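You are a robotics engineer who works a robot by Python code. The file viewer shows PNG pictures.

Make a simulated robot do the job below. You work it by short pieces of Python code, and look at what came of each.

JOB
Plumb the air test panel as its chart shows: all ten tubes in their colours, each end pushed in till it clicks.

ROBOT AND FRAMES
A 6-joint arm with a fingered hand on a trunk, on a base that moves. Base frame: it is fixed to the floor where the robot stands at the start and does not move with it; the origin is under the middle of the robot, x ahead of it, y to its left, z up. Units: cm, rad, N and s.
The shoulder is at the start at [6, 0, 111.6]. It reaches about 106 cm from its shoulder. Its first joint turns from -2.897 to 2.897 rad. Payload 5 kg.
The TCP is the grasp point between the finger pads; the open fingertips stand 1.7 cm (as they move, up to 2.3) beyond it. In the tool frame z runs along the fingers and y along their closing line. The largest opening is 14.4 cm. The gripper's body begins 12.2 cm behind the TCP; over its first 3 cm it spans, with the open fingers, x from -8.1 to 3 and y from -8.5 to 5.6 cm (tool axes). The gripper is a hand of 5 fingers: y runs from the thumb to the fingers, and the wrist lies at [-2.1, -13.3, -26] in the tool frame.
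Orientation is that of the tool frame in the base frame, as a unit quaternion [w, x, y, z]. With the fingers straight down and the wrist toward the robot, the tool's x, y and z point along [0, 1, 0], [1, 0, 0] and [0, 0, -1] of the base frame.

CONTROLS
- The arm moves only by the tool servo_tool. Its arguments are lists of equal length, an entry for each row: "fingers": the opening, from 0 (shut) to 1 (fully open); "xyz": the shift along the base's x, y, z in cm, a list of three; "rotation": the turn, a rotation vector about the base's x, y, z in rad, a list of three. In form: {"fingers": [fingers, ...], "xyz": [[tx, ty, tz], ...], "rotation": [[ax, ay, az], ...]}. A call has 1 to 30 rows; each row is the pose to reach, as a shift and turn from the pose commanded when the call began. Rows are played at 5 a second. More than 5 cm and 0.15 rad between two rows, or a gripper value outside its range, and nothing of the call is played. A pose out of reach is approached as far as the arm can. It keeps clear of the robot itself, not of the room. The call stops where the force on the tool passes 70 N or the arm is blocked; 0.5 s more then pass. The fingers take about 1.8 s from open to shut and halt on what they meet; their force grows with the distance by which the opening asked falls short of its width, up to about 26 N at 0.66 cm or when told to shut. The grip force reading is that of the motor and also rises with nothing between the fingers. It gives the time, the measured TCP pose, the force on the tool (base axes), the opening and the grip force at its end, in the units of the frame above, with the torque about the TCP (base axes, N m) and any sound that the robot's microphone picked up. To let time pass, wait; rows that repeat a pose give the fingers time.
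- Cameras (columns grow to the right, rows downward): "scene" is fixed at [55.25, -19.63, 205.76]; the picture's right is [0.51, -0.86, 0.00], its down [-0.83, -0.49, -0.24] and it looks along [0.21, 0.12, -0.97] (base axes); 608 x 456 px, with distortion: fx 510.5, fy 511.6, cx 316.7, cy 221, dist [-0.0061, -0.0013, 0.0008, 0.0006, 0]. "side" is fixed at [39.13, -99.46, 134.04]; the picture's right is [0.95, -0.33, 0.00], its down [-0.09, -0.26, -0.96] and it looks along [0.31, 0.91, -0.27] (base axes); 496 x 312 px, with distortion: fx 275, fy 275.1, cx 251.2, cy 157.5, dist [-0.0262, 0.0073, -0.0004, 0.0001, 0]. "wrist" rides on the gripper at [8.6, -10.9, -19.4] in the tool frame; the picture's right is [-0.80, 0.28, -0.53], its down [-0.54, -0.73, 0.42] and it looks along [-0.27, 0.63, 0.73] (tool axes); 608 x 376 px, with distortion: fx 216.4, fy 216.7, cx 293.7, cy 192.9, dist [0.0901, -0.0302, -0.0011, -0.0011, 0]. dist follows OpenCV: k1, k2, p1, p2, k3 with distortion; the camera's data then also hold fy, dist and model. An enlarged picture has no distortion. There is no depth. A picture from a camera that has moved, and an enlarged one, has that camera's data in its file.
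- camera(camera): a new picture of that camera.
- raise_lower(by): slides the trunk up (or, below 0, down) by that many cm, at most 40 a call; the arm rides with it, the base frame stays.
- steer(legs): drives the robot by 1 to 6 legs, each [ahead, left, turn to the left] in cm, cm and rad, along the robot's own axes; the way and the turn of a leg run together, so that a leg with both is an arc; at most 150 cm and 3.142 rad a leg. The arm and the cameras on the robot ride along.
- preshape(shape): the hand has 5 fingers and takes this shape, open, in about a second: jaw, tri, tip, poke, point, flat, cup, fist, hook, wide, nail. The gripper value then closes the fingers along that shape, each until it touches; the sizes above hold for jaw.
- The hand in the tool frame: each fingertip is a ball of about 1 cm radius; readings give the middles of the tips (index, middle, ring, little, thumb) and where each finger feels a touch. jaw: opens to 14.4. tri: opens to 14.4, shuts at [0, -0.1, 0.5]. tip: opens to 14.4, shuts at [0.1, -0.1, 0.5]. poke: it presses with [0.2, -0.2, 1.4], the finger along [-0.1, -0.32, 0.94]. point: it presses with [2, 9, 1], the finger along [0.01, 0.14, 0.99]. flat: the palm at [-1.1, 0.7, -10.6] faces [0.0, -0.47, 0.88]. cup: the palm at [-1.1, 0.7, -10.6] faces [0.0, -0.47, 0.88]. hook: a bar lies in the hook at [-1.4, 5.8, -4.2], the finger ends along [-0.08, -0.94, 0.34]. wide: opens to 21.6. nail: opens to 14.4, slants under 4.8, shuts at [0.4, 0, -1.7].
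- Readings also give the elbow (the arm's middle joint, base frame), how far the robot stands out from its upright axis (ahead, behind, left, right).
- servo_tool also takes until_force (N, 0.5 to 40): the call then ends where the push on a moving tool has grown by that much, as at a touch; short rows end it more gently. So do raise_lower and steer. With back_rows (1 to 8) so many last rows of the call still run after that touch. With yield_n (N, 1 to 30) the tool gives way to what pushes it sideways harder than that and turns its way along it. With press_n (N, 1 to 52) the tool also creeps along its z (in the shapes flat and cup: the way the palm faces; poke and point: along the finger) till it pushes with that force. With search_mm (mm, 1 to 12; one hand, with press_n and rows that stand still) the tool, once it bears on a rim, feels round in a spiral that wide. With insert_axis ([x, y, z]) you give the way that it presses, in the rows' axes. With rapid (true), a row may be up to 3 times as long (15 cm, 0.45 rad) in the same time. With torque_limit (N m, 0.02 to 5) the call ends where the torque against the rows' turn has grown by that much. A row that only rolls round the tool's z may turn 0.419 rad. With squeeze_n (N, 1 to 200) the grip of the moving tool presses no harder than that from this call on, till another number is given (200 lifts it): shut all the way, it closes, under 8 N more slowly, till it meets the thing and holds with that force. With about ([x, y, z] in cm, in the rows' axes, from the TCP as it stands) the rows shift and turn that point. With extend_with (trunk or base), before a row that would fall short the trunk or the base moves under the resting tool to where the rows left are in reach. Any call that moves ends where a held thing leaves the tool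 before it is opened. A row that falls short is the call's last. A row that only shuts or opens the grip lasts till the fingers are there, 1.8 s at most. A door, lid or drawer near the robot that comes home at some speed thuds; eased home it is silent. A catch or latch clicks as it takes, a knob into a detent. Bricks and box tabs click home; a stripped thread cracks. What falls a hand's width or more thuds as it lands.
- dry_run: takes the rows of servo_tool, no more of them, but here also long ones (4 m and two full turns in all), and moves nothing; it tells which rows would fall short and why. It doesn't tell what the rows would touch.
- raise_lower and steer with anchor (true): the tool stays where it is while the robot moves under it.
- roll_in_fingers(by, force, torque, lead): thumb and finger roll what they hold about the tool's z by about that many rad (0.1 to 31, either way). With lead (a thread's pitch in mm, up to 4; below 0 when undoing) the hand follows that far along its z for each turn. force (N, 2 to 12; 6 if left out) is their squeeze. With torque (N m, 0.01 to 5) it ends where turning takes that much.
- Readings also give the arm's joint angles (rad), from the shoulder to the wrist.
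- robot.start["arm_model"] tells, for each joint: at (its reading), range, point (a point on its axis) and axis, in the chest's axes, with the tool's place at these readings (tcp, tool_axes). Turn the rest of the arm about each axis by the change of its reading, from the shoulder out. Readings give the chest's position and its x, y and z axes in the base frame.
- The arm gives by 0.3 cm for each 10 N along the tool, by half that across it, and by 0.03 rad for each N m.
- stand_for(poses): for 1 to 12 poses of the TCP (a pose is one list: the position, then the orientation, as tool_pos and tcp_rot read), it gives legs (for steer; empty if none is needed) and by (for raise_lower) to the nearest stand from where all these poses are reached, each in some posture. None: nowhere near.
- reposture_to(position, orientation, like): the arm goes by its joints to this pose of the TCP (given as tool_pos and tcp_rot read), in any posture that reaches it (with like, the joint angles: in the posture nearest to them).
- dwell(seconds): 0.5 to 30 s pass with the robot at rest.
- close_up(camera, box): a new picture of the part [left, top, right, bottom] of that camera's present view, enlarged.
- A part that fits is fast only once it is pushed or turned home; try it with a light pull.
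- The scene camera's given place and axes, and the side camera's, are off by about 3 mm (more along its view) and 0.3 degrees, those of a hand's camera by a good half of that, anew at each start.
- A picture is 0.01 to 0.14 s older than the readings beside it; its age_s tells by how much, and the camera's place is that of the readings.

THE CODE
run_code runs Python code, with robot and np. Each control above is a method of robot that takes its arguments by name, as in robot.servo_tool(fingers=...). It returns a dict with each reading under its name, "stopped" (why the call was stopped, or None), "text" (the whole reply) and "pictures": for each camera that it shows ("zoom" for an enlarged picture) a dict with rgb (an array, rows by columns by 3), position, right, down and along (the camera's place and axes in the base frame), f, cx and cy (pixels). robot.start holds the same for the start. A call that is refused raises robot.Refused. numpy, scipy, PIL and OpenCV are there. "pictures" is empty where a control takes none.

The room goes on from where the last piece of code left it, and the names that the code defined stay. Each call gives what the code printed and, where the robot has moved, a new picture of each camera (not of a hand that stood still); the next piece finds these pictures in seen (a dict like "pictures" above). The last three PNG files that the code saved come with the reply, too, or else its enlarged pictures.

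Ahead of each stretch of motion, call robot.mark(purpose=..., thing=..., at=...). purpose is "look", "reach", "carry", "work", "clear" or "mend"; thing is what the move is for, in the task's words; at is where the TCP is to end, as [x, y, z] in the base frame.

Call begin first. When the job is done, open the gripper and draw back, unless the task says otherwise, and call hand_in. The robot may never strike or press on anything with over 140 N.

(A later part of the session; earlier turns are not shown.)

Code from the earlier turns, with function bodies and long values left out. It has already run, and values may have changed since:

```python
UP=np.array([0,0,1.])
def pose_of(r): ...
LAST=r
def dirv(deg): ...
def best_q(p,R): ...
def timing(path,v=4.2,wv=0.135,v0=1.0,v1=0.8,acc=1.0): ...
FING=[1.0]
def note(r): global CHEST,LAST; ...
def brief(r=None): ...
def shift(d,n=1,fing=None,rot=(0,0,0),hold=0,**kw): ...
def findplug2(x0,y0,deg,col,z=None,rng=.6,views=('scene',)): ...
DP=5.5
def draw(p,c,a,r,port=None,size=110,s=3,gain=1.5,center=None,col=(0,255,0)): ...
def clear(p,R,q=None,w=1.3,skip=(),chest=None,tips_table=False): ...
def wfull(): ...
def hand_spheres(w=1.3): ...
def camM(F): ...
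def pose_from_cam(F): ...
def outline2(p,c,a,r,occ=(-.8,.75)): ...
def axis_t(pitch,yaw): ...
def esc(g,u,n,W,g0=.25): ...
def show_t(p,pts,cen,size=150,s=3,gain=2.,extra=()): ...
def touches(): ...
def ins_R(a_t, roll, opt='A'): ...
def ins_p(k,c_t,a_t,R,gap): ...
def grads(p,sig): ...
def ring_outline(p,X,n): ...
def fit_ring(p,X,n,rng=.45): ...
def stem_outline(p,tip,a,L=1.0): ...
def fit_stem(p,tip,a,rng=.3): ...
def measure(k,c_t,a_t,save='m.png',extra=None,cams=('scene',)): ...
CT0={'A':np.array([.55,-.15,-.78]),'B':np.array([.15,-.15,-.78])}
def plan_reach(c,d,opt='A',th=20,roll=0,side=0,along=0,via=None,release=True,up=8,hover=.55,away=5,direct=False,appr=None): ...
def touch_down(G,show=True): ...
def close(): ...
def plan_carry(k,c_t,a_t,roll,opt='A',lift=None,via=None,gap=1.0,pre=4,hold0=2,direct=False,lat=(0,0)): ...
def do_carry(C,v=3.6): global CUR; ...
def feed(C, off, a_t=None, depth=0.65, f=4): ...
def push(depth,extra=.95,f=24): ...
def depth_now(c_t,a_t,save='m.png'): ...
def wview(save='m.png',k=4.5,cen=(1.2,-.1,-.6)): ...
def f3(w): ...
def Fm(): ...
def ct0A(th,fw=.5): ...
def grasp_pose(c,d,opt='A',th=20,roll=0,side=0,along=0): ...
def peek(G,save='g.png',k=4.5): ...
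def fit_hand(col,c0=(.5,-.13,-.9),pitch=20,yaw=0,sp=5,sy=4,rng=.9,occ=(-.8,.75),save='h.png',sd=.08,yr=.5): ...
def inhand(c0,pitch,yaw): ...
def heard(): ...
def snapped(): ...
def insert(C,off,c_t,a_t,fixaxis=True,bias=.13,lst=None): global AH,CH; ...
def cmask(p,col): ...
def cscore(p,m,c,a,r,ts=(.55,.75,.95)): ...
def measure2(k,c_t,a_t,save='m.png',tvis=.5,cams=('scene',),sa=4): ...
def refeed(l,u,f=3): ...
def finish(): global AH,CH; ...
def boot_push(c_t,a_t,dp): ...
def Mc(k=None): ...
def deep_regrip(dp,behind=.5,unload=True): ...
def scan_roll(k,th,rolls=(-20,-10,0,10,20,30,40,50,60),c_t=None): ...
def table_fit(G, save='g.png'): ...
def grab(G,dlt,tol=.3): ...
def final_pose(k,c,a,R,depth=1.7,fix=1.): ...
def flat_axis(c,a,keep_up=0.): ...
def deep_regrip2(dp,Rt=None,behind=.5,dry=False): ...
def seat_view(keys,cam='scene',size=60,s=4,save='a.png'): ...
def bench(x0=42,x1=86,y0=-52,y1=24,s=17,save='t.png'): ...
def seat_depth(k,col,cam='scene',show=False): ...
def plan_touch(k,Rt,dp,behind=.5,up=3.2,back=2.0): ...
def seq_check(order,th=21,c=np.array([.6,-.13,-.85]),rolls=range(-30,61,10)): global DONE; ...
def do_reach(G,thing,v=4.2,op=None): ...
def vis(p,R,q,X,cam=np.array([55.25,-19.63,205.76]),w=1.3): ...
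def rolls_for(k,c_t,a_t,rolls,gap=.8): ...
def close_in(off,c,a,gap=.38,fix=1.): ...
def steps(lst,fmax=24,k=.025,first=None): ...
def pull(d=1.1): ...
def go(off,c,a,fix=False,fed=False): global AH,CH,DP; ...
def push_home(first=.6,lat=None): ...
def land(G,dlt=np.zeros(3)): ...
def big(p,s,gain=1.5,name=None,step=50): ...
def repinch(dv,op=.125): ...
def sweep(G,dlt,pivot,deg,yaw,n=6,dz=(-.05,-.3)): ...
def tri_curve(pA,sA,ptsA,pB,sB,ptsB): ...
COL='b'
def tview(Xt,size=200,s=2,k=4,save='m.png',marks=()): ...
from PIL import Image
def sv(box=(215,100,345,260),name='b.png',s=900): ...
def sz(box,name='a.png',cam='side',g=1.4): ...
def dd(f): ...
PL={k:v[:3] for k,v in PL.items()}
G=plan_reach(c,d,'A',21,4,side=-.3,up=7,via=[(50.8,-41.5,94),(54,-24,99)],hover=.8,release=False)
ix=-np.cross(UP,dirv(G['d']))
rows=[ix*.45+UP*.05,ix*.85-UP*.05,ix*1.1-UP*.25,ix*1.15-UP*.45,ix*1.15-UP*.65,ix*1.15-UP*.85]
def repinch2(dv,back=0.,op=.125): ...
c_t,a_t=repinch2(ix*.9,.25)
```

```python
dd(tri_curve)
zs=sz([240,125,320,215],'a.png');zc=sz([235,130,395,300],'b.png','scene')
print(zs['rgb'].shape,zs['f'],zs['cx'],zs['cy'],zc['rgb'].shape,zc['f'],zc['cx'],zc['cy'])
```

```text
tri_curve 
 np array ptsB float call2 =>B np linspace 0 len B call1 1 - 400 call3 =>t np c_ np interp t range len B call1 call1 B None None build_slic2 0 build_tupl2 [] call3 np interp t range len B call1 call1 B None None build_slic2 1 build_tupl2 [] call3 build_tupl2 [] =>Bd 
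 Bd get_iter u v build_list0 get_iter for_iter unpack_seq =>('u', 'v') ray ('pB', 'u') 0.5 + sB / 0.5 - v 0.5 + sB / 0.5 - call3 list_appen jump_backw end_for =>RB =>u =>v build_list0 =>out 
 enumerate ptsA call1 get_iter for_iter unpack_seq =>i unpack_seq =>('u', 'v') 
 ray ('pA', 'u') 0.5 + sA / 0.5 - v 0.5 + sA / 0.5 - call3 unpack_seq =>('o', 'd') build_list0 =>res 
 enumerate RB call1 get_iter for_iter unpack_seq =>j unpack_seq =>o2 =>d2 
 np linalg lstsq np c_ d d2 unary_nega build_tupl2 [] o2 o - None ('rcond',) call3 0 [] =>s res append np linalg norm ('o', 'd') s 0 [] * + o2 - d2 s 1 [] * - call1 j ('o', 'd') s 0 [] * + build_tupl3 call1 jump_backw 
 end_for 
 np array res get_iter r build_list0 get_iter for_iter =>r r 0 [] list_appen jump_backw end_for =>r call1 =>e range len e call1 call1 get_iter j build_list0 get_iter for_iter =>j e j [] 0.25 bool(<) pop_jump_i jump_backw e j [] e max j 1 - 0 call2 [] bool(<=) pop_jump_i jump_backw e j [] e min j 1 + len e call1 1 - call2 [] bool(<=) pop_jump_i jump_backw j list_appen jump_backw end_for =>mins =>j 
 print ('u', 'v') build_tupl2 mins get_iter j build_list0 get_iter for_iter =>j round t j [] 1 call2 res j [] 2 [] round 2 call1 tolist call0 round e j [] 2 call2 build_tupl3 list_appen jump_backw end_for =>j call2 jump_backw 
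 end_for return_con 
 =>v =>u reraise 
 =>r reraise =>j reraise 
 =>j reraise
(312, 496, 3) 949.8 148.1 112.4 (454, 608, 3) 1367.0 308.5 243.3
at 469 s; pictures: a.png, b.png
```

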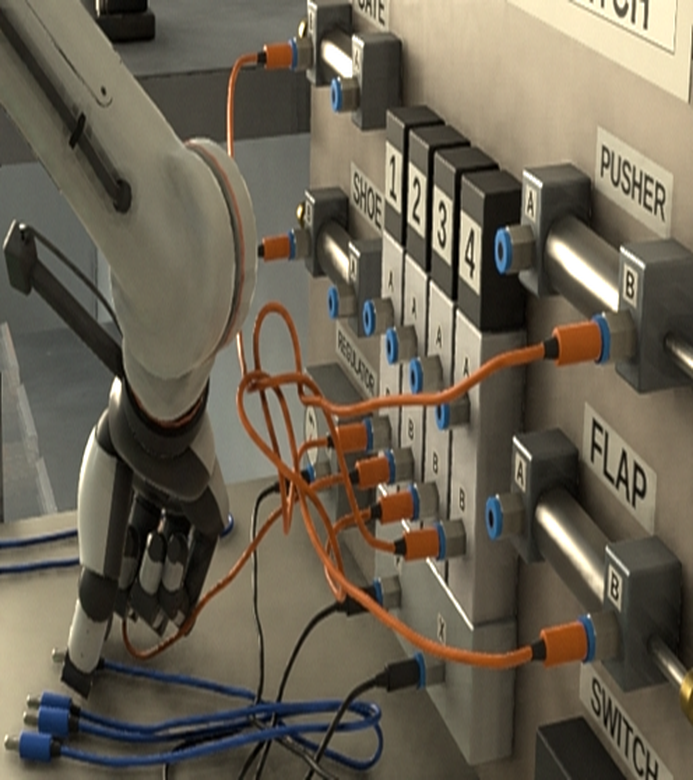

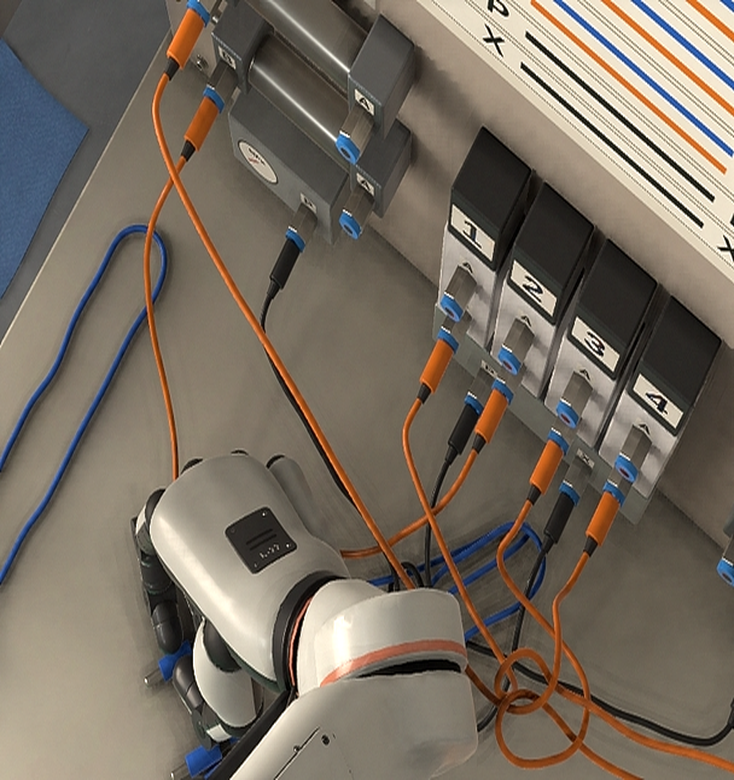

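```python
def sz(box,name='a.png',cam='side',g=1.4,H=780):
    z=robot.close_up(camera=cam,box=list(box))['pictures']['zoom'];h,w=z['rgb'].shape[:2]
    Image.fromarray(np.clip(z['rgb']*g,0,255).astype(np.uint8)).resize((int(H*w/h),H),Image.LANCZOS).save(name);return z
print(rolls_for('SA',c_t,a_t,(-5,0,5,10)))
C=plan_carry('SA',c_t,a_t,2,lift=(0,0,6),via=[(63,0,102),(68,-.5,110),(75.5,-.3,110)],gap=.9,pre=1.6,lat=(0,2.2))
rows=timing(C['path'],v=3.6,v0=.6,v1=.5,acc=.6)
print([ (np.round(r[0],0).tolist(),int(np.degrees(np.arctan2(r[1][1,0],r[1][0,0])))) for r in rows[::3]],rows[-1][0])
```

```text
-5 (1.55, 'GB', 27) (1.77, 'GB', 27) vis (0.9, 5) (1.9, 5) [-0.23  0.8   1.1  -1.28  1.47  1.81]
0 (2.07, '1A', 6) (1.81, '1A', 6) vis (1.5, 5) (2.3, 5) [-0.2   0.77  1.12 -1.18  1.41  1.8 ]
5 (1.72, '1A', 7) (1.75, '1A', 6) vis (1.2, 21) (2.2, 21) [-0.17  0.75  1.13 -1.08  1.36  1.79]
10 (1.2, '1A', 7) (1.44, '1A', 7) vis (1.1, 21) (2.1, 21) [-0.14  0.73  1.15 -0.97  1.31  1.77]
None
{'ok': True, 'L': np.float64(42.1), 'rot': 2.88, 'margin': np.float64(1.08), 'j6min': np.float64(1.34), 'j4min': np.float64(1.26), 'clear': (1.88, 'table', 10), 'at': 0.0, 'q': array([-0.2 ,  0.68,  1.26, -1.14,  1.35,  1.86])}
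seated (2.03, '1A', 6)
[([63.0, 2.0, 86.0], 147), ([63.0, 1.0, 92.0], 137), ([63.0, 1.0, 97.0], 114), ([63.0, 0.0, 101.0], 91), ([65.0, -0.0, 105.0], 70), ([67.0, -0.0, 108.0], 48), ([71.0, -0.0, 110.0], 27), ([76.0, -0.0, 108.0], 8), ([80.0, -0.0, 103.0], -2)] [ 80.866  -0.211 101.569]
at 469 s; pictures: none, as the robot has not moved
```

```python
do_carry(C)
c_t,a_t=inhand(c_t,22,0)
off,c2,a2=measure2('SA',c_t,a_t,tvis=.3)
```

```text
t 475.1 p [80.8, -0.29, 101.54] F [-1.8, 0.2, 0.4] w 0.0 g 11.7 tips [0.45, 0.94, -1.47] [0.11, -1.42, -1.75] q [-0.195, 0.677, 0.0, 1.262, -1.14, 1.347, 1.862] stop None ['touch: [[0.25, 0.41, -1.01], -, -, -, [0.01, -0.56, -1.02]]', "joints allow a turn about the tool's z of: [0.873, -1.222]"]
in hand c [ 0.513 -0.147 -0.831] pitch 22.3 yaw 2.0 score 0.554
tip-port wrist only [-0.74 -0.09 -0.11] joint [-0.79 -0.01  0.03] axis deg (left,up) [-0.12  0.35] was [-0.76 -1.16] c [ 0.49 -0.2  -0.91] score 1.05
at 477 s; pictures: scene, wrist, side, m.png
```

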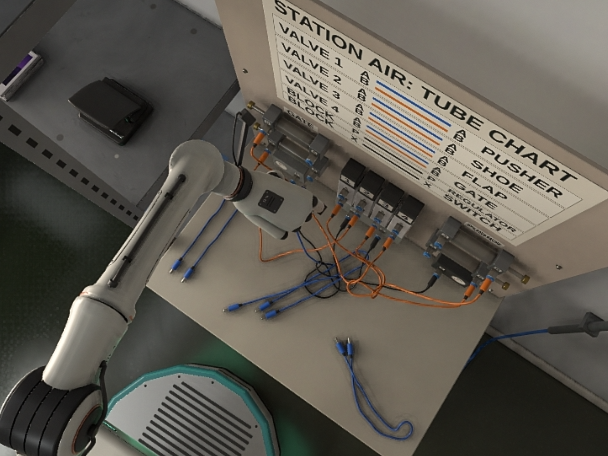

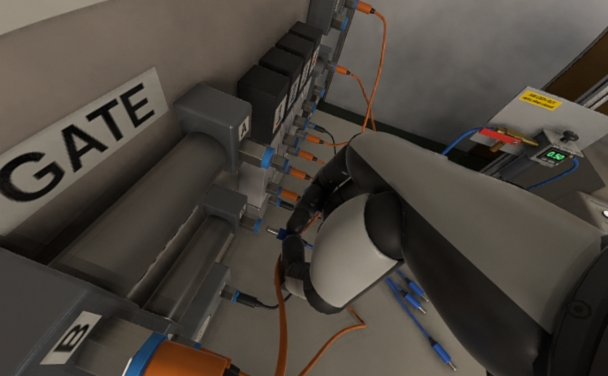

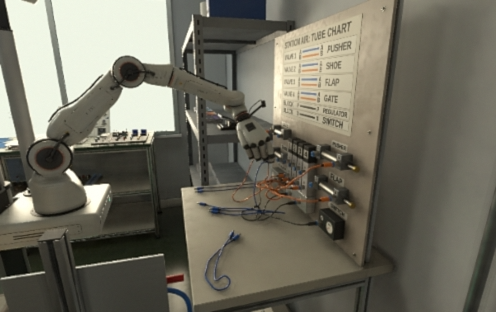

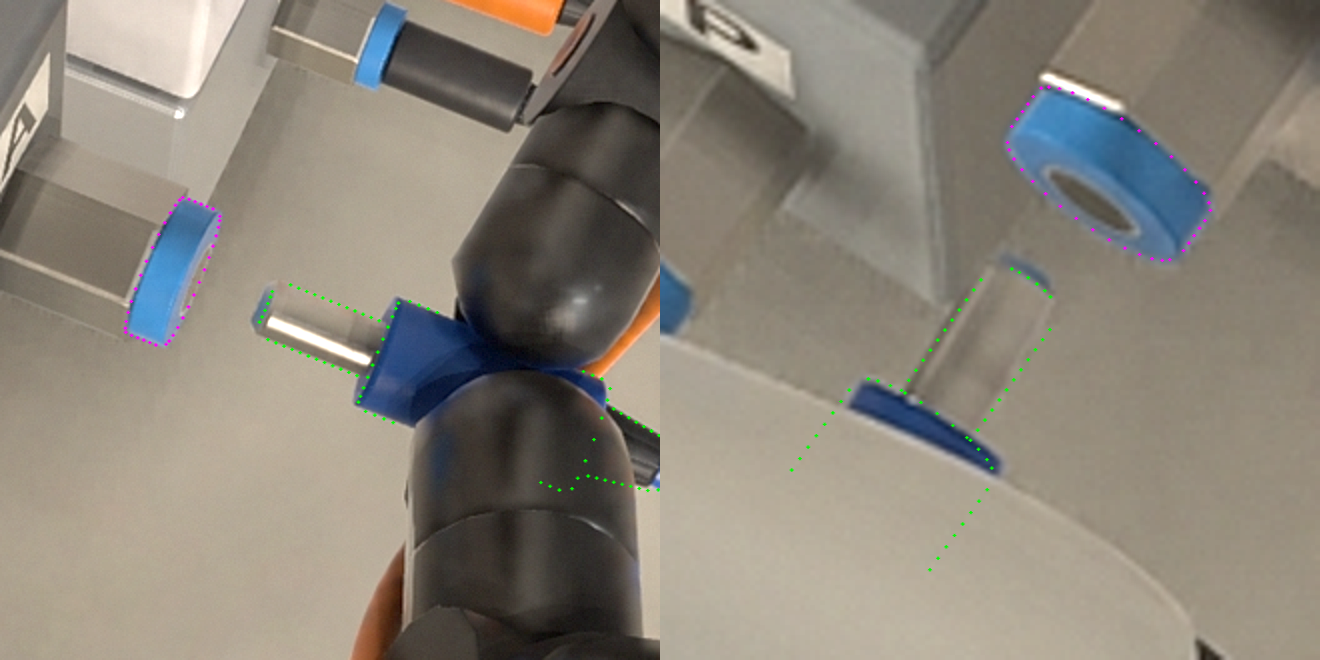

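```python
C['c_t']=c2
feed(C,off+UP*-.03*0,None,depth=.55,f=3.5)
dp,CH,AH,_=depth_now(c2,a2)
```

```text
t 479.1 p [81.77, -0.42, 101.44] F [-0.6, 1.6, 0.8] w 0.0 g 17.0 tips [0.45, 0.94, -1.47] [0.11, -1.42, -1.75] q [-0.19, 0.71, 0.0, 1.21, -1.138, 1.361, 1.838] stop stopped in row 6: the force on the tool changed by as much as was asked; the commanded pose now lies on the row's line, as far along as the tool got ['touch: [[0.09, 0.4, -0.91], -, -, -, [0.09, -0.67, -0.92]]', "joints allow a turn about the tool's z of: [0.698, -1.396]", "stopped in row 6: the force on the tool changed by as much as was asked; the commanded pose now lies on the row's line, as far along as the tool got"]
in hand c [ 0.522 -0.202 -0.885] pitch 19.5 yaw -0.2 score 0.53
tip-port (N,left,up): by pose [ 0.14  0.03 -0.07] wrist [ 0.34 -0.02 -0.03] view [ 0.07 -0.43 -0.9 ] ring 0.61
both [ 0.34 -0.02 -0.03] axis [1.33 1.72]
at 479 s; pictures: scene, wrist, side, m.png
```

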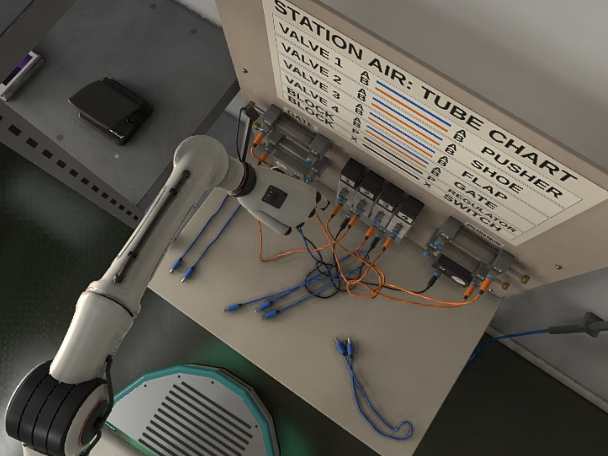

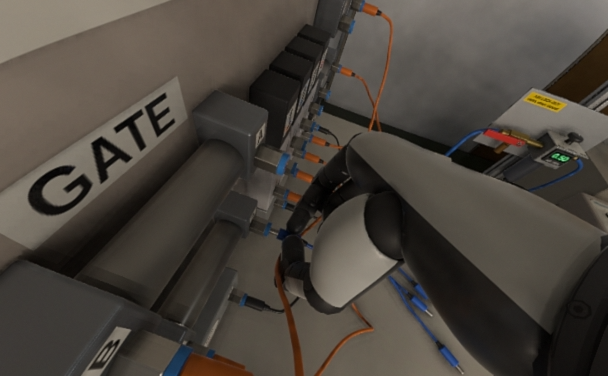

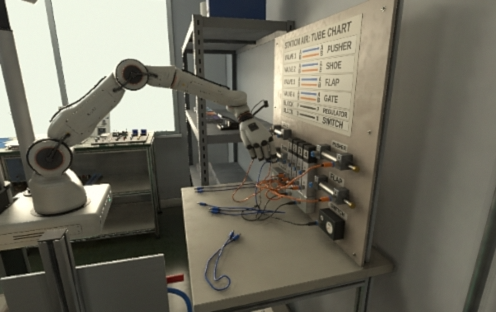

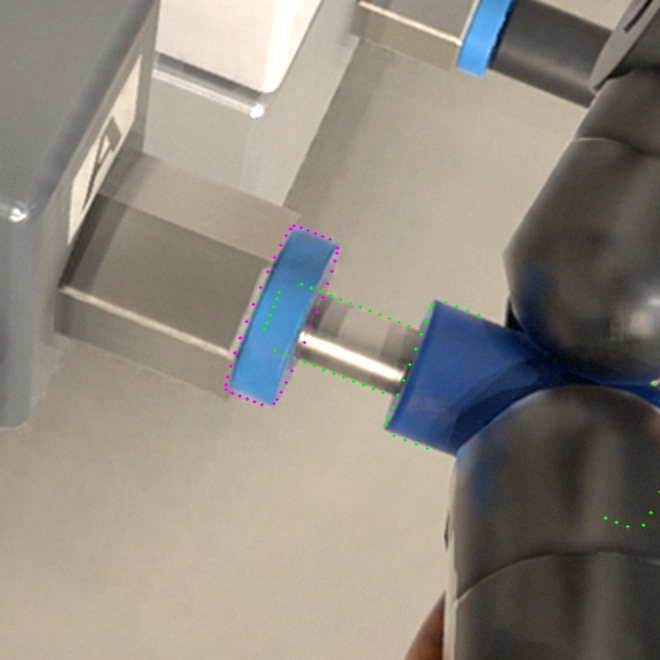

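```python
go(off,CH,AH,fed=True)
```

```text
in hand c [ 0.527 -0.204 -0.884] pitch 17.3 yaw -1.3 score 0.532
tip-port (N,left,up): by pose [0.13 0.08 0.03] wrist [0.34 0.03 0.07] view [ 0.07 -0.43 -0.9 ] ring 0.62
both [0.34 0.03 0.07] axis [2.38 3.95]
 step 0.71 lat [0. 0.] F [-5.58 -0.87  3.2 ] M [4.5 2. ] g 25.7 w 0.0 []
in hand c [ 0.116 -0.243 -0.978] pitch 21.7 yaw -0.3 score 0.552
tip-port (N,left,up): by pose [ 0.58  0.14 -0.12] wrist [ 0.56 -0.02 -0.05] view [ 0.04 -0.43 -0.9 ] ring 0.68
both [ 0.56 -0.02 -0.05] axis [ 1.4  -0.32]
dp 0.56 slip 0.42
at 480 s; pictures: scene, wrist, side, m.png
```

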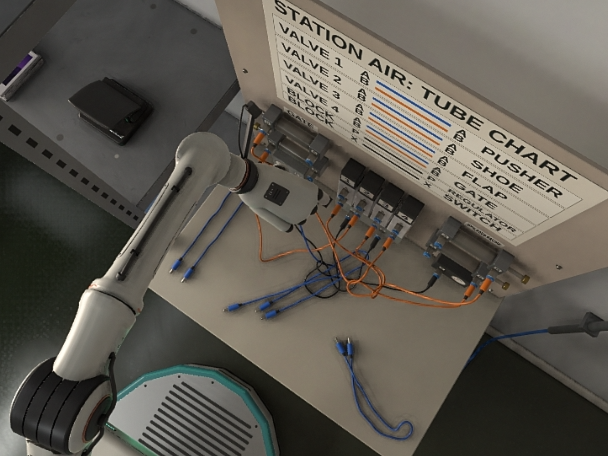

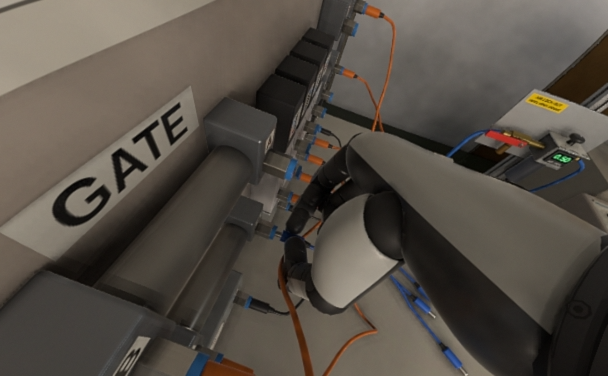

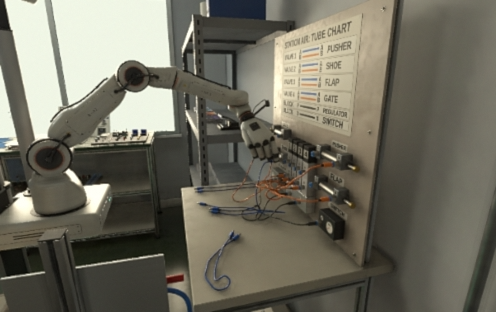

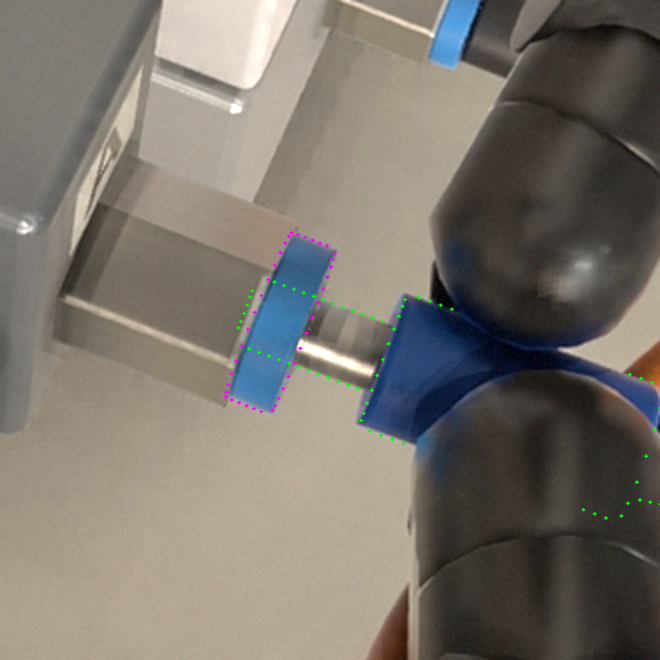

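```python
dd(deep_regrip2);dd(push_home);dd(steps);dd(pull)
print(DP,CH,AH)
sz([255,190,325,240],'a.png')
sz([240,200,360,300],'b.png','wrist',g=2);
```

```text
deep_regrip2 
 max Fm call0 unary_nega N @ 0 call2 =>F pose_of LAST call1 unpack_seq =>('p', 'R') pose_from_cam wfull call0 call1 unpack_seq =>('pc_', '_') ('p', 'pc_') + 2 / =>p 
 Rt pop_jump_i R jump_forwa Rt =>Rt 
 PORT CUR [] N TIPL dp - behind + * - Rt BALL @ - =>tgt 
 ('tgt', 'p') - N F * 0.035 * - =>dlt N unary_nega F * 0.045 * =>u2 Rot from_matrix ('Rt', 'R') T @ call1 as_rotvec call0 =>rv 
 tgt N 1.28 dp - 0.5 + * + =>ps ik ('ps', 'Rt') np array LAST joint angles [] call1 call3 unpack_seq =>('q2', 'ok') 
 print regrip shift f3 dlt call1 rot np degrees rv call1 round 1 call1 seated clear ('ps', 'Rt') q2 1.3 CUR build_tupl1 ('skip',) call5 ('ok', 'q2') IDX [] round 2 call1 call8 
 dry to_bool pop_jump_i return_con 
 robot mark work CNAME COL []  tube end into  + NAME CUR [] + C ps [] tolist call0 ('purpose', 'thing', 'at') call3 
 F 3 bool(>) pop_jump_i u2 0.9 * build_list1 jump_forwa build_list0 ('u2', 'u2') ('u2', 'u2') dlt + 2 / dlt build_list5 + =>rows F 3 bool(>) pop_jump_i 0 build_list1 jump_forwa build_list0 0.14 build_list1 5 * + =>f 
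 np zeros 3 call1 build_list1 len rows call1 2 - * rv 2 / rv build_list2 + =>rot 
 note robot servo_tool f rows get_iter r_ build_list0 get_iter for_iter =>r_ r_ tolist call0 list_appen jump_backw end_for =>r_ rot get_iter r_ build_list0 get_iter for_iter =>r_ r_ tolist call0 list_appen jump_backw end_for =>r_ ('fingers', 'xyz', 'rotation') call3 call1 0.14 FING 0 =>None brief call0 return_con =>r_ reraise =>r_ reraise
push_home 
 shift lat pop_jump_i np zeros 3 call1 jump_forwa lat 1 1 0 200 ('n', 'hold', 'fing', 'squeeze_n') call5 print closed w LAST width [] g LAST grip_force [] F f3 Fm call0 call1 call6 
 steps first 0.3 0.25 0.2 0.2 0.2 build_list6 call1 =>ok 
 ok to_bool pop_jump_i pull max Fm call0 unary_nega N @ 4 call2 0.047 * 0.2 + call1 jump_forwa 
 print NO SNAP call1 
 wview call0 ok return_val
steps 
 enumerate lst call1 get_iter for_iter unpack_seq =>('i', 'st') 
 Fm call0 =>F 
 F unary_nega N @ fmax bool(>) pop_jump_i st 0 bool(>) pop_jump_i 
 return_con 
 pose_of LAST call1 unpack_seq =>('p', 'R') max abs PORT CUR [] N 0.35 * + p - R build_list0 (0.35, 0, -0.9) list_exten @ - N @ call1 1.8 call2 =>L 
 mean force LAST contains_o pop_jump_i np cross N Mc call0 call2 L / k * jump_forwa np zeros 3 call1 =>lat 
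 np linalg norm lat call1 0.13 bool(>) pop_jump_i lat 0.13 np linalg norm lat call1 / *= =>lat 
 i 0 bool(==) pop_jump_i first pop_jump_i first =>lat 
 max 1 int np ceil st 0.3 / call1 call1 call2 =>n 
 shift N st * lat + n 2 ('n', 'hold') call3 
 print  step round st 2 call2 lat f3 lat call1 1 None binary_sli F f3 Fm call0 call1 M f3 Mc call0 call1 1 None binary_sli round 1 call1 g LAST grip_force [] w LAST width [] heard call0 call13 
 snapped call0 to_bool pop_jump_i jump_backw 
 Fm call0 unary_nega N @ 12 bool(<) pop_jump_i shift N 0.18 * 1 1 ('n', 'hold') call3 print   home F f3 Fm call0 call1 call2 
 return_con 
 end_for 
 return_con
pull 
 shift N unary_nega d 0.08 + * 3 2 ('n', 'hold') call3 print pull F f3 Fm call0 call1 w LAST width [] heard call0 call5 return_con
0.5632183521254258 [ 0.116 -0.243 -0.978] [ 0.929 -0.006  0.371]
at 480 s; pictures: a.png, b.png
```

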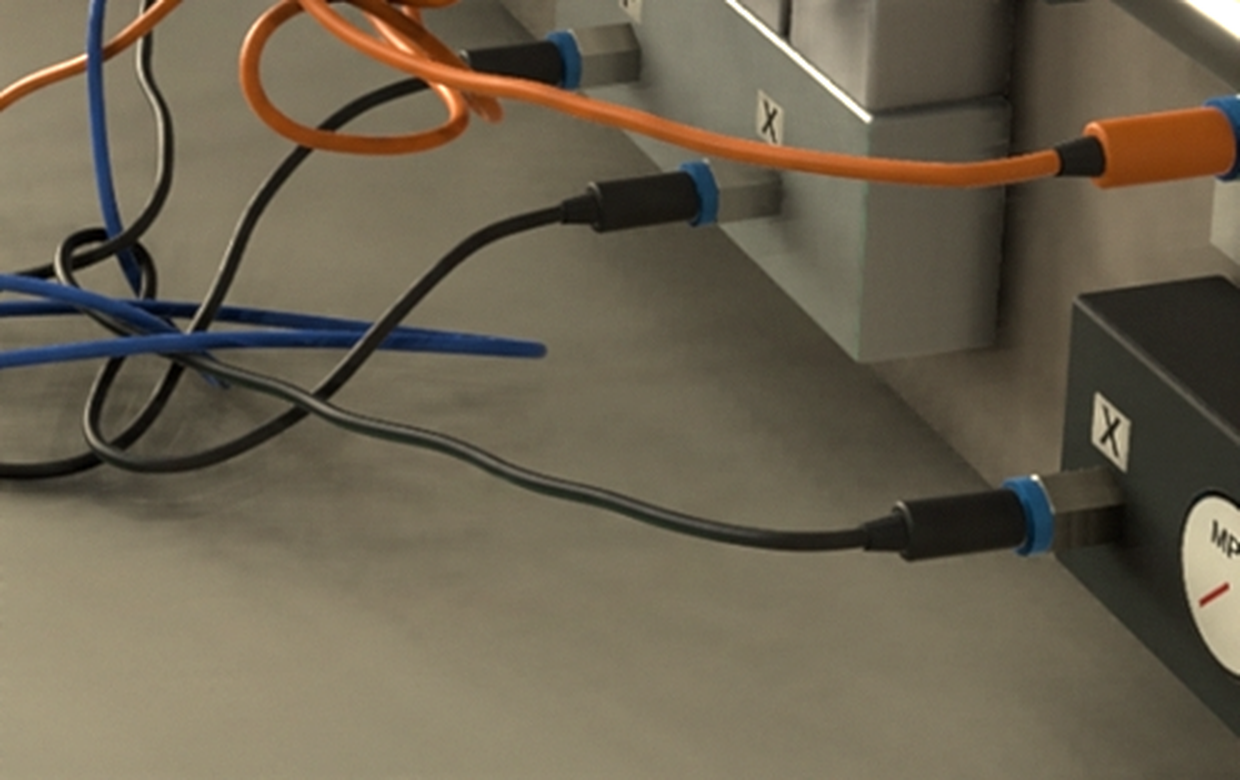

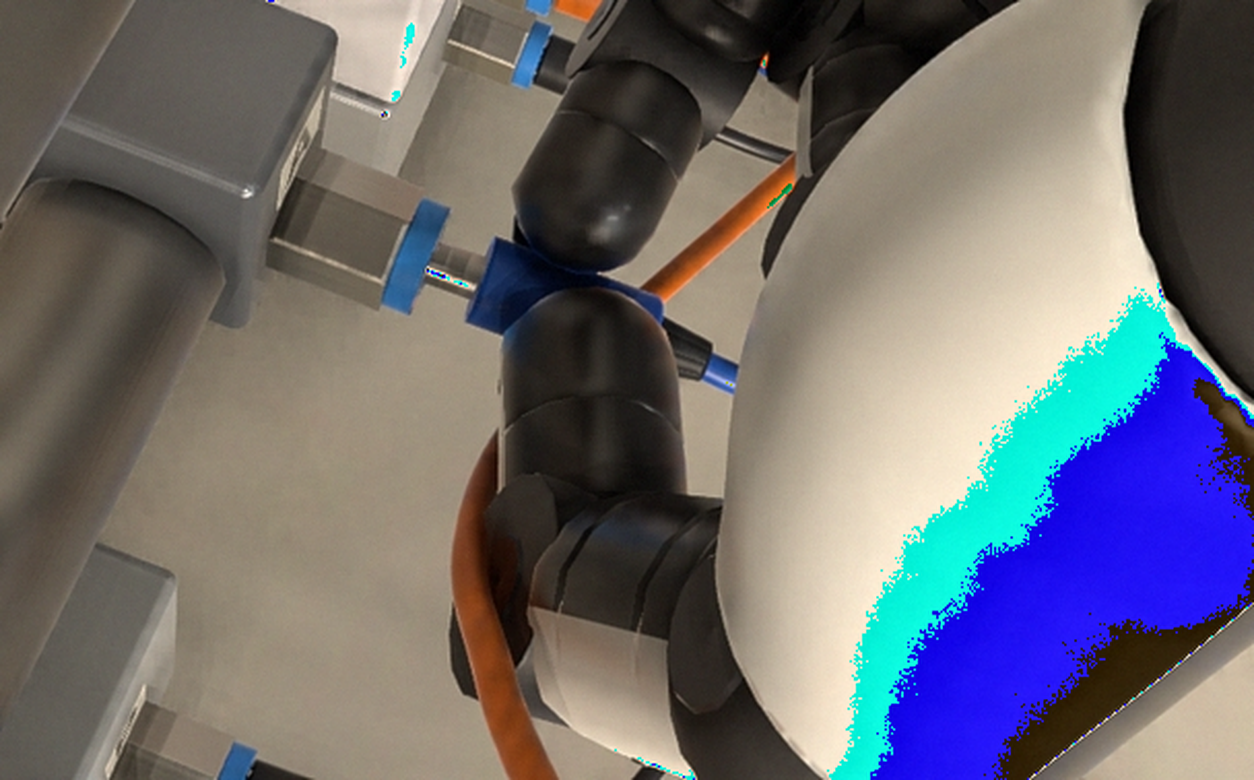

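```python
def sz(box,name='a.png',cam='side',g=1.4,H=780):
    z=robot.close_up(camera=cam,box=list(box))['pictures']['zoom'];h,w=z['rgb'].shape[:2]
    Image.fromarray(np.clip(z['rgb'].astype(float)*g,0,255).astype(np.uint8)).resize((int(H*w/h),H),Image.LANCZOS).save(name);return z
deep_regrip2(DP,ins_R(axis_t(20,1),2))
wview()
```

```text
regrip shift [-0.75  0.11 -0.66] rot [ 0.   1.4 -0. ] seated (1.67, '1A', 7) True [-0.18  0.78  1.11 -1.14  1.41  1.78]
t 482.6 p [81.89, -0.08, 100.69] F [-0.6, 0.0, 1.1] w 2.11 g 0.1 tips [0.4, 2.07, -1.61] [0.3, -2.23, -1.68] q [-0.192, 0.731, 0.0, 1.185, -1.138, 1.382, 1.815] stop None ["joints allow a turn about the tool's z of: [0.698, -1.396]"]
at 483 s; pictures: scene, wrist, side, m.png
```

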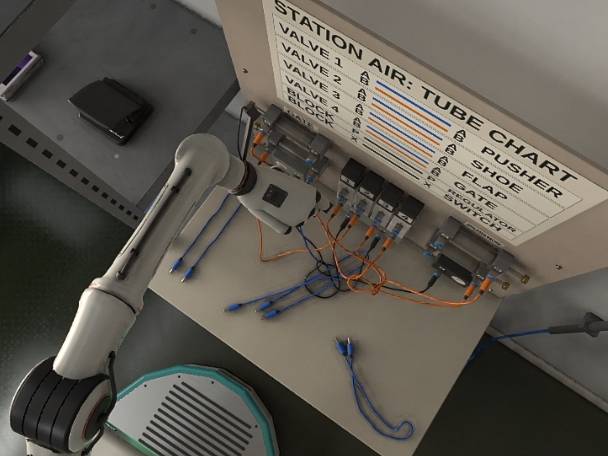

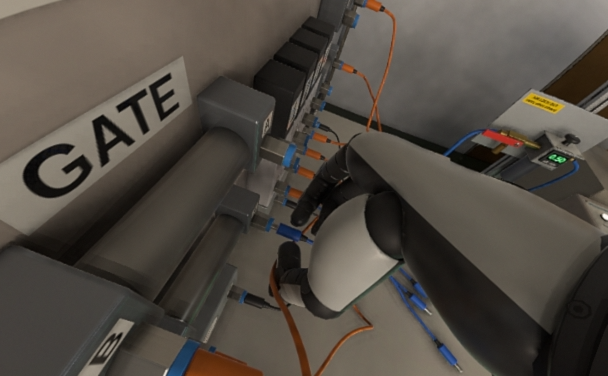

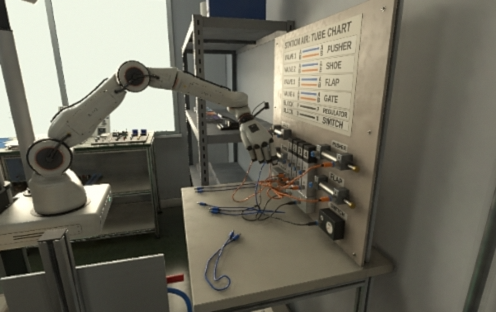

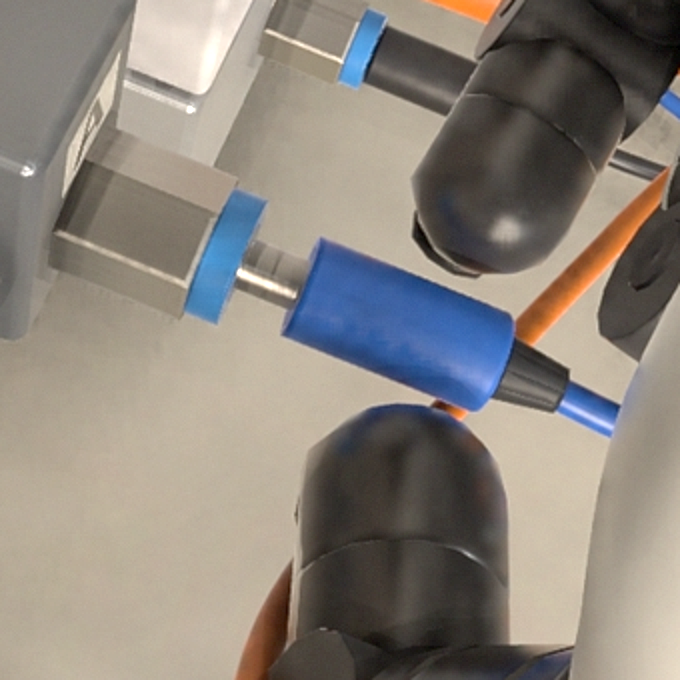

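```python
ok=push_home(.7)
```

```text
closed w 0.49 g 25.6 F [-0.34 -0.06  0.63]
 step 0.7 lat [0.04 0.03] F [-14.59  -1.97   1.02] M [ 6.2 -2.9] g 25.6 w 0.5 []
 step 0.3 lat [0.03 0.06] F [-18.89  -3.22   1.22] M [10.  1.] g 26.4 w 0.5 []
 step 0.25 lat [-0.01  0.11] F [-19.68  -2.62   0.86] M [ 5.2 -4.3] g 26.3 w 0.49 []
 step 0.2 lat [0.05 0.07] F [-17.09  -2.92   0.49] M [ 4.7 -9.6] g 26.5 w 0.49 []
 step 0.2 lat [0.12 0.06] F [-16.72  -4.39  -0.07] M [ 4.8 -6.1] g 26.2 w 0.49 ['heard: snap']
pull F [ 6.46 -2.73 -2.12] w 0.4 []
at 490 s; pictures: scene, wrist, side, m.png
```

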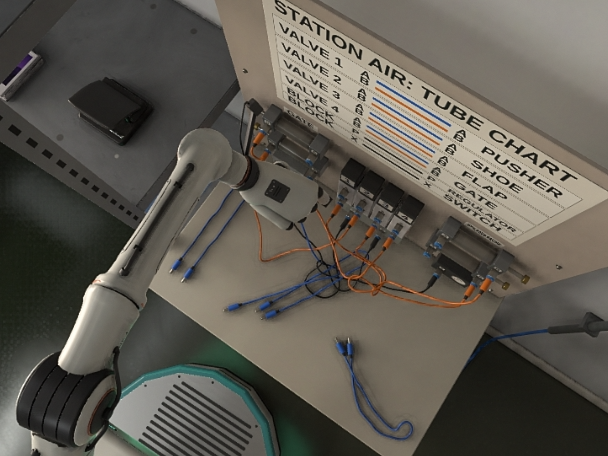

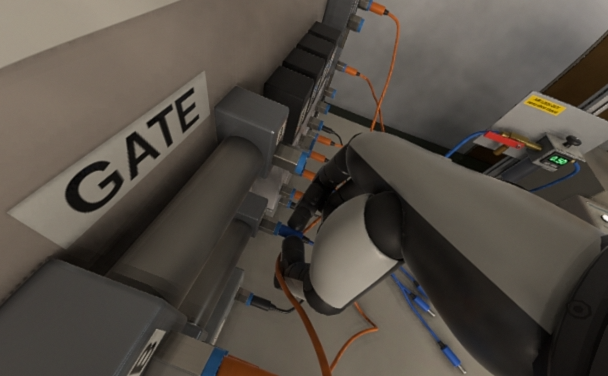

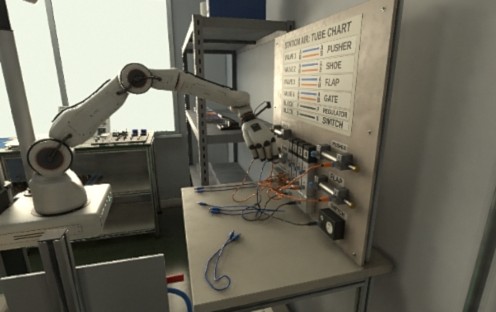

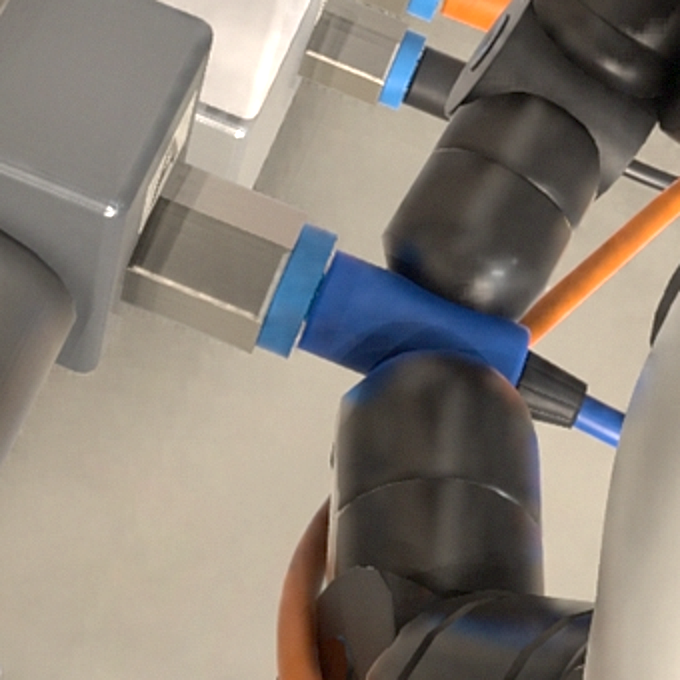

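```python
bench(42,86,-30,26,17)
for nme in ('b1l','b1r'):
    c,d,_=PL[nme]
    for dy in (0,-15,-30,15,30):
        pg,Rg=grasp_pose(c,d+dy,'A',21,3)
        try:
            q=best_q(pg,Rg);q=q[0] if isinstance(q,tuple) else q
            print(nme,dy,clear(pg,Rg,q,2.3),np.round(q,2))
        except Exception as e: print(nme,dy,e)
dd(clear)
```

```text
b1l 0 (-1.49, 'post', 7) [-0.1   0.75  0.    1.57  0.31  1.4  -2.08]
b1l -15 (-1.52, 'post', 7) [-0.07  0.67  0.    1.72  0.5   1.2  -1.94]
b1l -30 (-0.58, 'post', 7) [-0.05  0.58  0.    1.87  0.71  1.   -1.82]
b1l 15 (-2.08, 'post', 10) [-0.15  0.83  0.    1.42  0.12  1.59 -2.25]
b1l 30 (-3.21, 'post', 21) [-0.21  0.9   0.    1.3  -0.06  1.76 -2.44]
b1r 0 (1.55, 'post', 7) [-0.04  0.74  0.    1.59  0.27  1.42 -2.13]
b1r -15 (1.99, 'table', 2) [-0.    0.66  0.    1.73  0.46  1.23 -1.99]
b1r -30 (1.99, 'table', 2) [ 0.02  0.58  0.    1.88  0.67  1.03 -1.87]
b1r 15 (1.19, 'post', 22) [-0.09  0.81  0.    1.46  0.09  1.6  -2.3 ]
b1r 30 (-0.33, 'post', 22) [-0.15  0.87  0.    1.34 -0.08  1.76 -2.49]
clear make_cell 
 chest pop_jump_i CHEST jump_forwa chest =>chest 
 hand_spheres w call1 =>('S', 'S') None None build_slic2 None 3 build_slic2 build_tupl2 [] R T @ p + =>('C', 'S') None None build_slic2 3 build_tupl2 [] =>r 
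 q pop_jump_i 
 fkj q call1 unpack_seq =>('_', 'pts') =>('_', 'pts') 2 [] chest + =>('el', 'pts') 4 [] chest + =>wr 
 np r_ C np linspace 0 0.9 7 call3 get_iter t build_list0 get_iter for_iter =>('t', 'el') ('wr', 'el') - t * + list_appen jump_backw end_for =>t build_tupl2 [] =>C np r_ r np full 7 5.5 call2 build_tupl2 [] =>r 
 toP C call1 =>P build_map0 =>out 
 BOX items call0 get_iter for_iter unpack_seq =>k unpack_seq =>lo =>hi boxd P lo hi call3 r - out k =>None jump_backw end_for 
 PORT items call0 get_iter for_iter unpack_seq =>k =>X 
 k skip contains_o pop_jump_i jump_backw 
 toP X call1 =>c k DONE contains_o pop_jump_i -3.4 jump_forwa 0 =>d0 
 np hypot np hypot P None None build_slic2 1 build_tupl2 [] c 1 [] - P None None build_slic2 2 build_tupl2 [] c 2 [] - call2 np maximum np maximum d0 P None None build_slic2 0 build_tupl2 [] - P None None build_slic2 0 build_tupl2 [] 2 - call2 0 call2 call2 0.75 - r - out k =>None jump_backw 
 end_for 
 boxd P build_list0 (-39, -36, 82) list_exten 10 36 ZT build_list3 call3 r - =>t 9 t build_list0 (0, 1, 5, 6) list_exten =>None 
 t out table =>None 
 boxd P build_list0 (-29.5, 37.2, 0) list_exten build_list0 (-24.5, 42, 170) list_exten call3 r - out post =>None 
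 boxd P build_list0 (-29.5, 37.4, 105.5) list_exten build_list0 (20, 120, 110.5) list_exten call3 r - out shelf =>None 
 boxd P build_list0 (-29.5, 37.4, 150) list_exten build_list0 (20, 120, 200) list_exten call3 r - out shelf2 =>None 
 min out out build_tupl1 <code object <lambda> at 0x7fa46ae1aa30, file "code30", line 21> make_funct set_functi ('key',) call2 =>k round float out k [] min call0 call1 2 call2 k int out k [] argmin call0 call1 build_tupl3 return_val 
 =>t reraise
at 490 s; pictures: t.png
```

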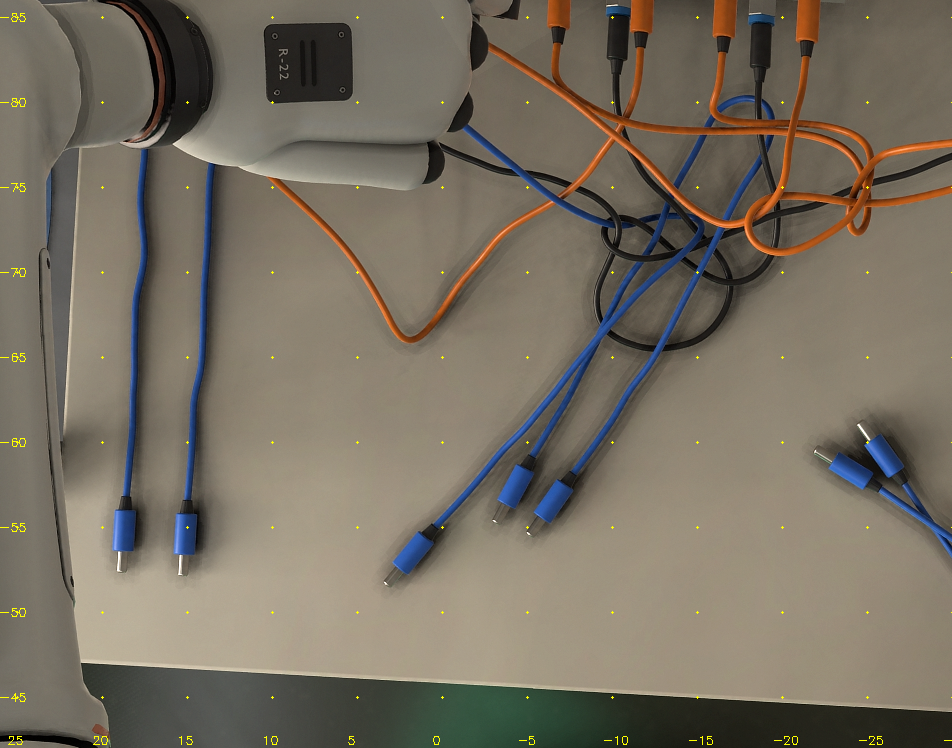

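```python
c,d,sc=findplug2(53.4,1.8,140,'b')[:3];print(c,d,sc)
G=plan_reach(c,d,'A',21,4,side=0,up=7,away=5,via=[(68,0,108)],hover=.8,release=True);G['side']=0
do_reach(G,'blue tube end')
dlt=table_fit(G)
print(seat_depth('SA','b'))
```

```text
[53.483  1.692 86.52 ] 140.47176944973256 0.425916690879301
{'ok': True, 'L': np.float64(42.5), 'rot': 2.73, 'margin': np.float64(0.66), 'j6min': np.float64(1.13), 'j4min': np.float64(1.14), 'clear': (1.92, '1A', 7), 'at': 0.0, 'q': array([ 0.29,  0.54,  1.91,  0.55,  1.13, -1.94])}
at grasp (2.03, 'table', 10)
t 498.3 p [53.44, 1.83, 86.43] F [0.4, 0.5, -0.5] w 2.31 g 0.0 tips [0.26, 2.14, -1.64] [0.3, -2.21, -1.79] q [0.284, 0.538, 0.0, 1.909, 0.543, 1.121, -1.932] stop None ["joints allow a turn about the tool's z of: [0.873, -1.047]"]
in hand c [ 0.02  -0.15  -0.056] pitch 21.3 yaw -0.0 score 0.609
offset fwd,left -0.2 0.07
(np.float64(1.16), np.float64(0.69), np.float64(0.6))
at 498 s; pictures: scene, wrist, side, g.png
```

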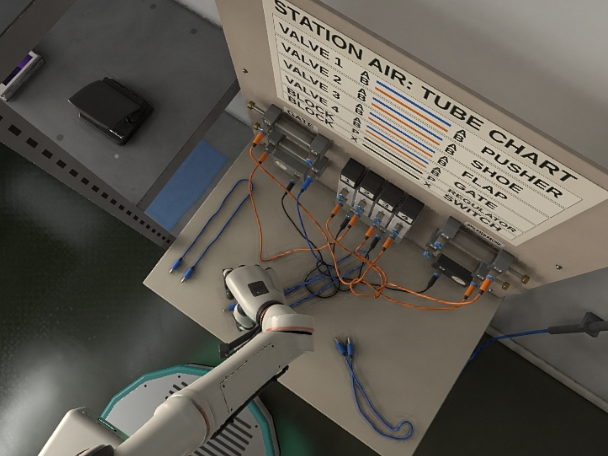

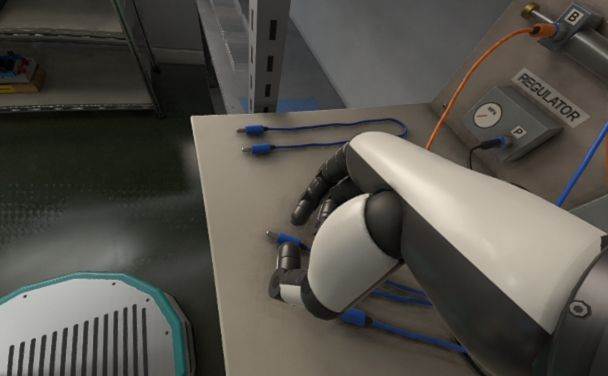

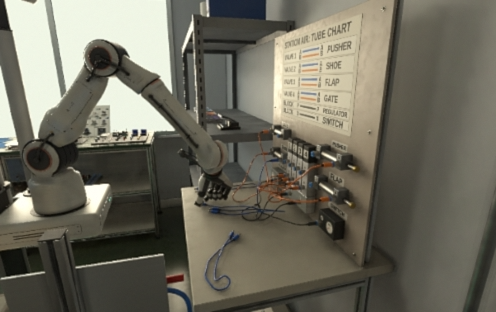

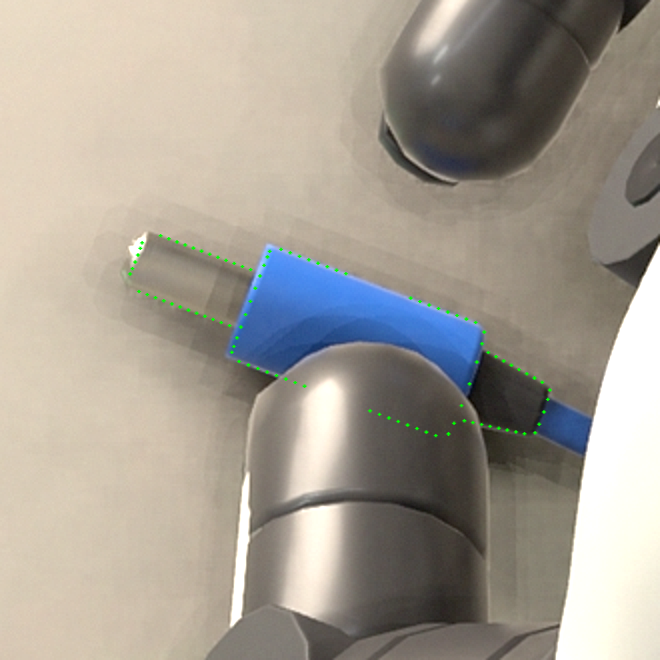

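```python
r_=grab(G,dlt*.85);print(r_)
zs=sz([235,140,345,210],'a.png');zc=sz([290,170,450,300],'b.png','scene')
```

```text
t 500.0 p [53.47, 1.72, 85.52] F [-1.0, -0.6, 1.3] w 2.24 g 0.1 tips [0.35, 2.12, -1.6] [0.3, -2.21, -1.79] q [0.288, 0.557, 0.0, 1.906, 0.553, 1.112, -1.948] stop stopped in row 5: the force on the tool changed by as much as was asked; the commanded pose now lies on the row's line, as far along as the tool got ['touch: [[-0.4, 2.64, -0.81], -, -, -, -]', "joints allow a turn about the tool's z of: [0.698, -1.047]", "stopped in row 5: the force on the tool changed by as much as was asked; the commanded pose now lies on the row's line, as far along as the tool got"]
plan z 85.61
t 501.9 p [53.47, 1.6, 85.53] F [0.3, 1.7, 3.1] w 0.39 g 6.3 tips [0.48, 1.15, -1.56] [0.27, -1.52, -1.73] q [0.29, 0.557, 0.0, 1.908, 0.553, 1.11, -1.948] stop None ['mean force: [0.02, 0.35, 1.68]', 'touch: [[0.18, 0.38, -1.25], -, -, -, [0.34, -0.7, -1.26]]', "joints allow a turn about the tool's z of: [0.698, -1.047]"]
in hand c [ 0.53  -0.044 -0.841] pitch 21.3 yaw -2.3 score 0.569
(array([ 0.53 , -0.044, -0.841]), array([ 0.931, -0.04 ,  0.362]))
at 502 s; pictures: scene, wrist, side, h.png, a.png, b.png
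```

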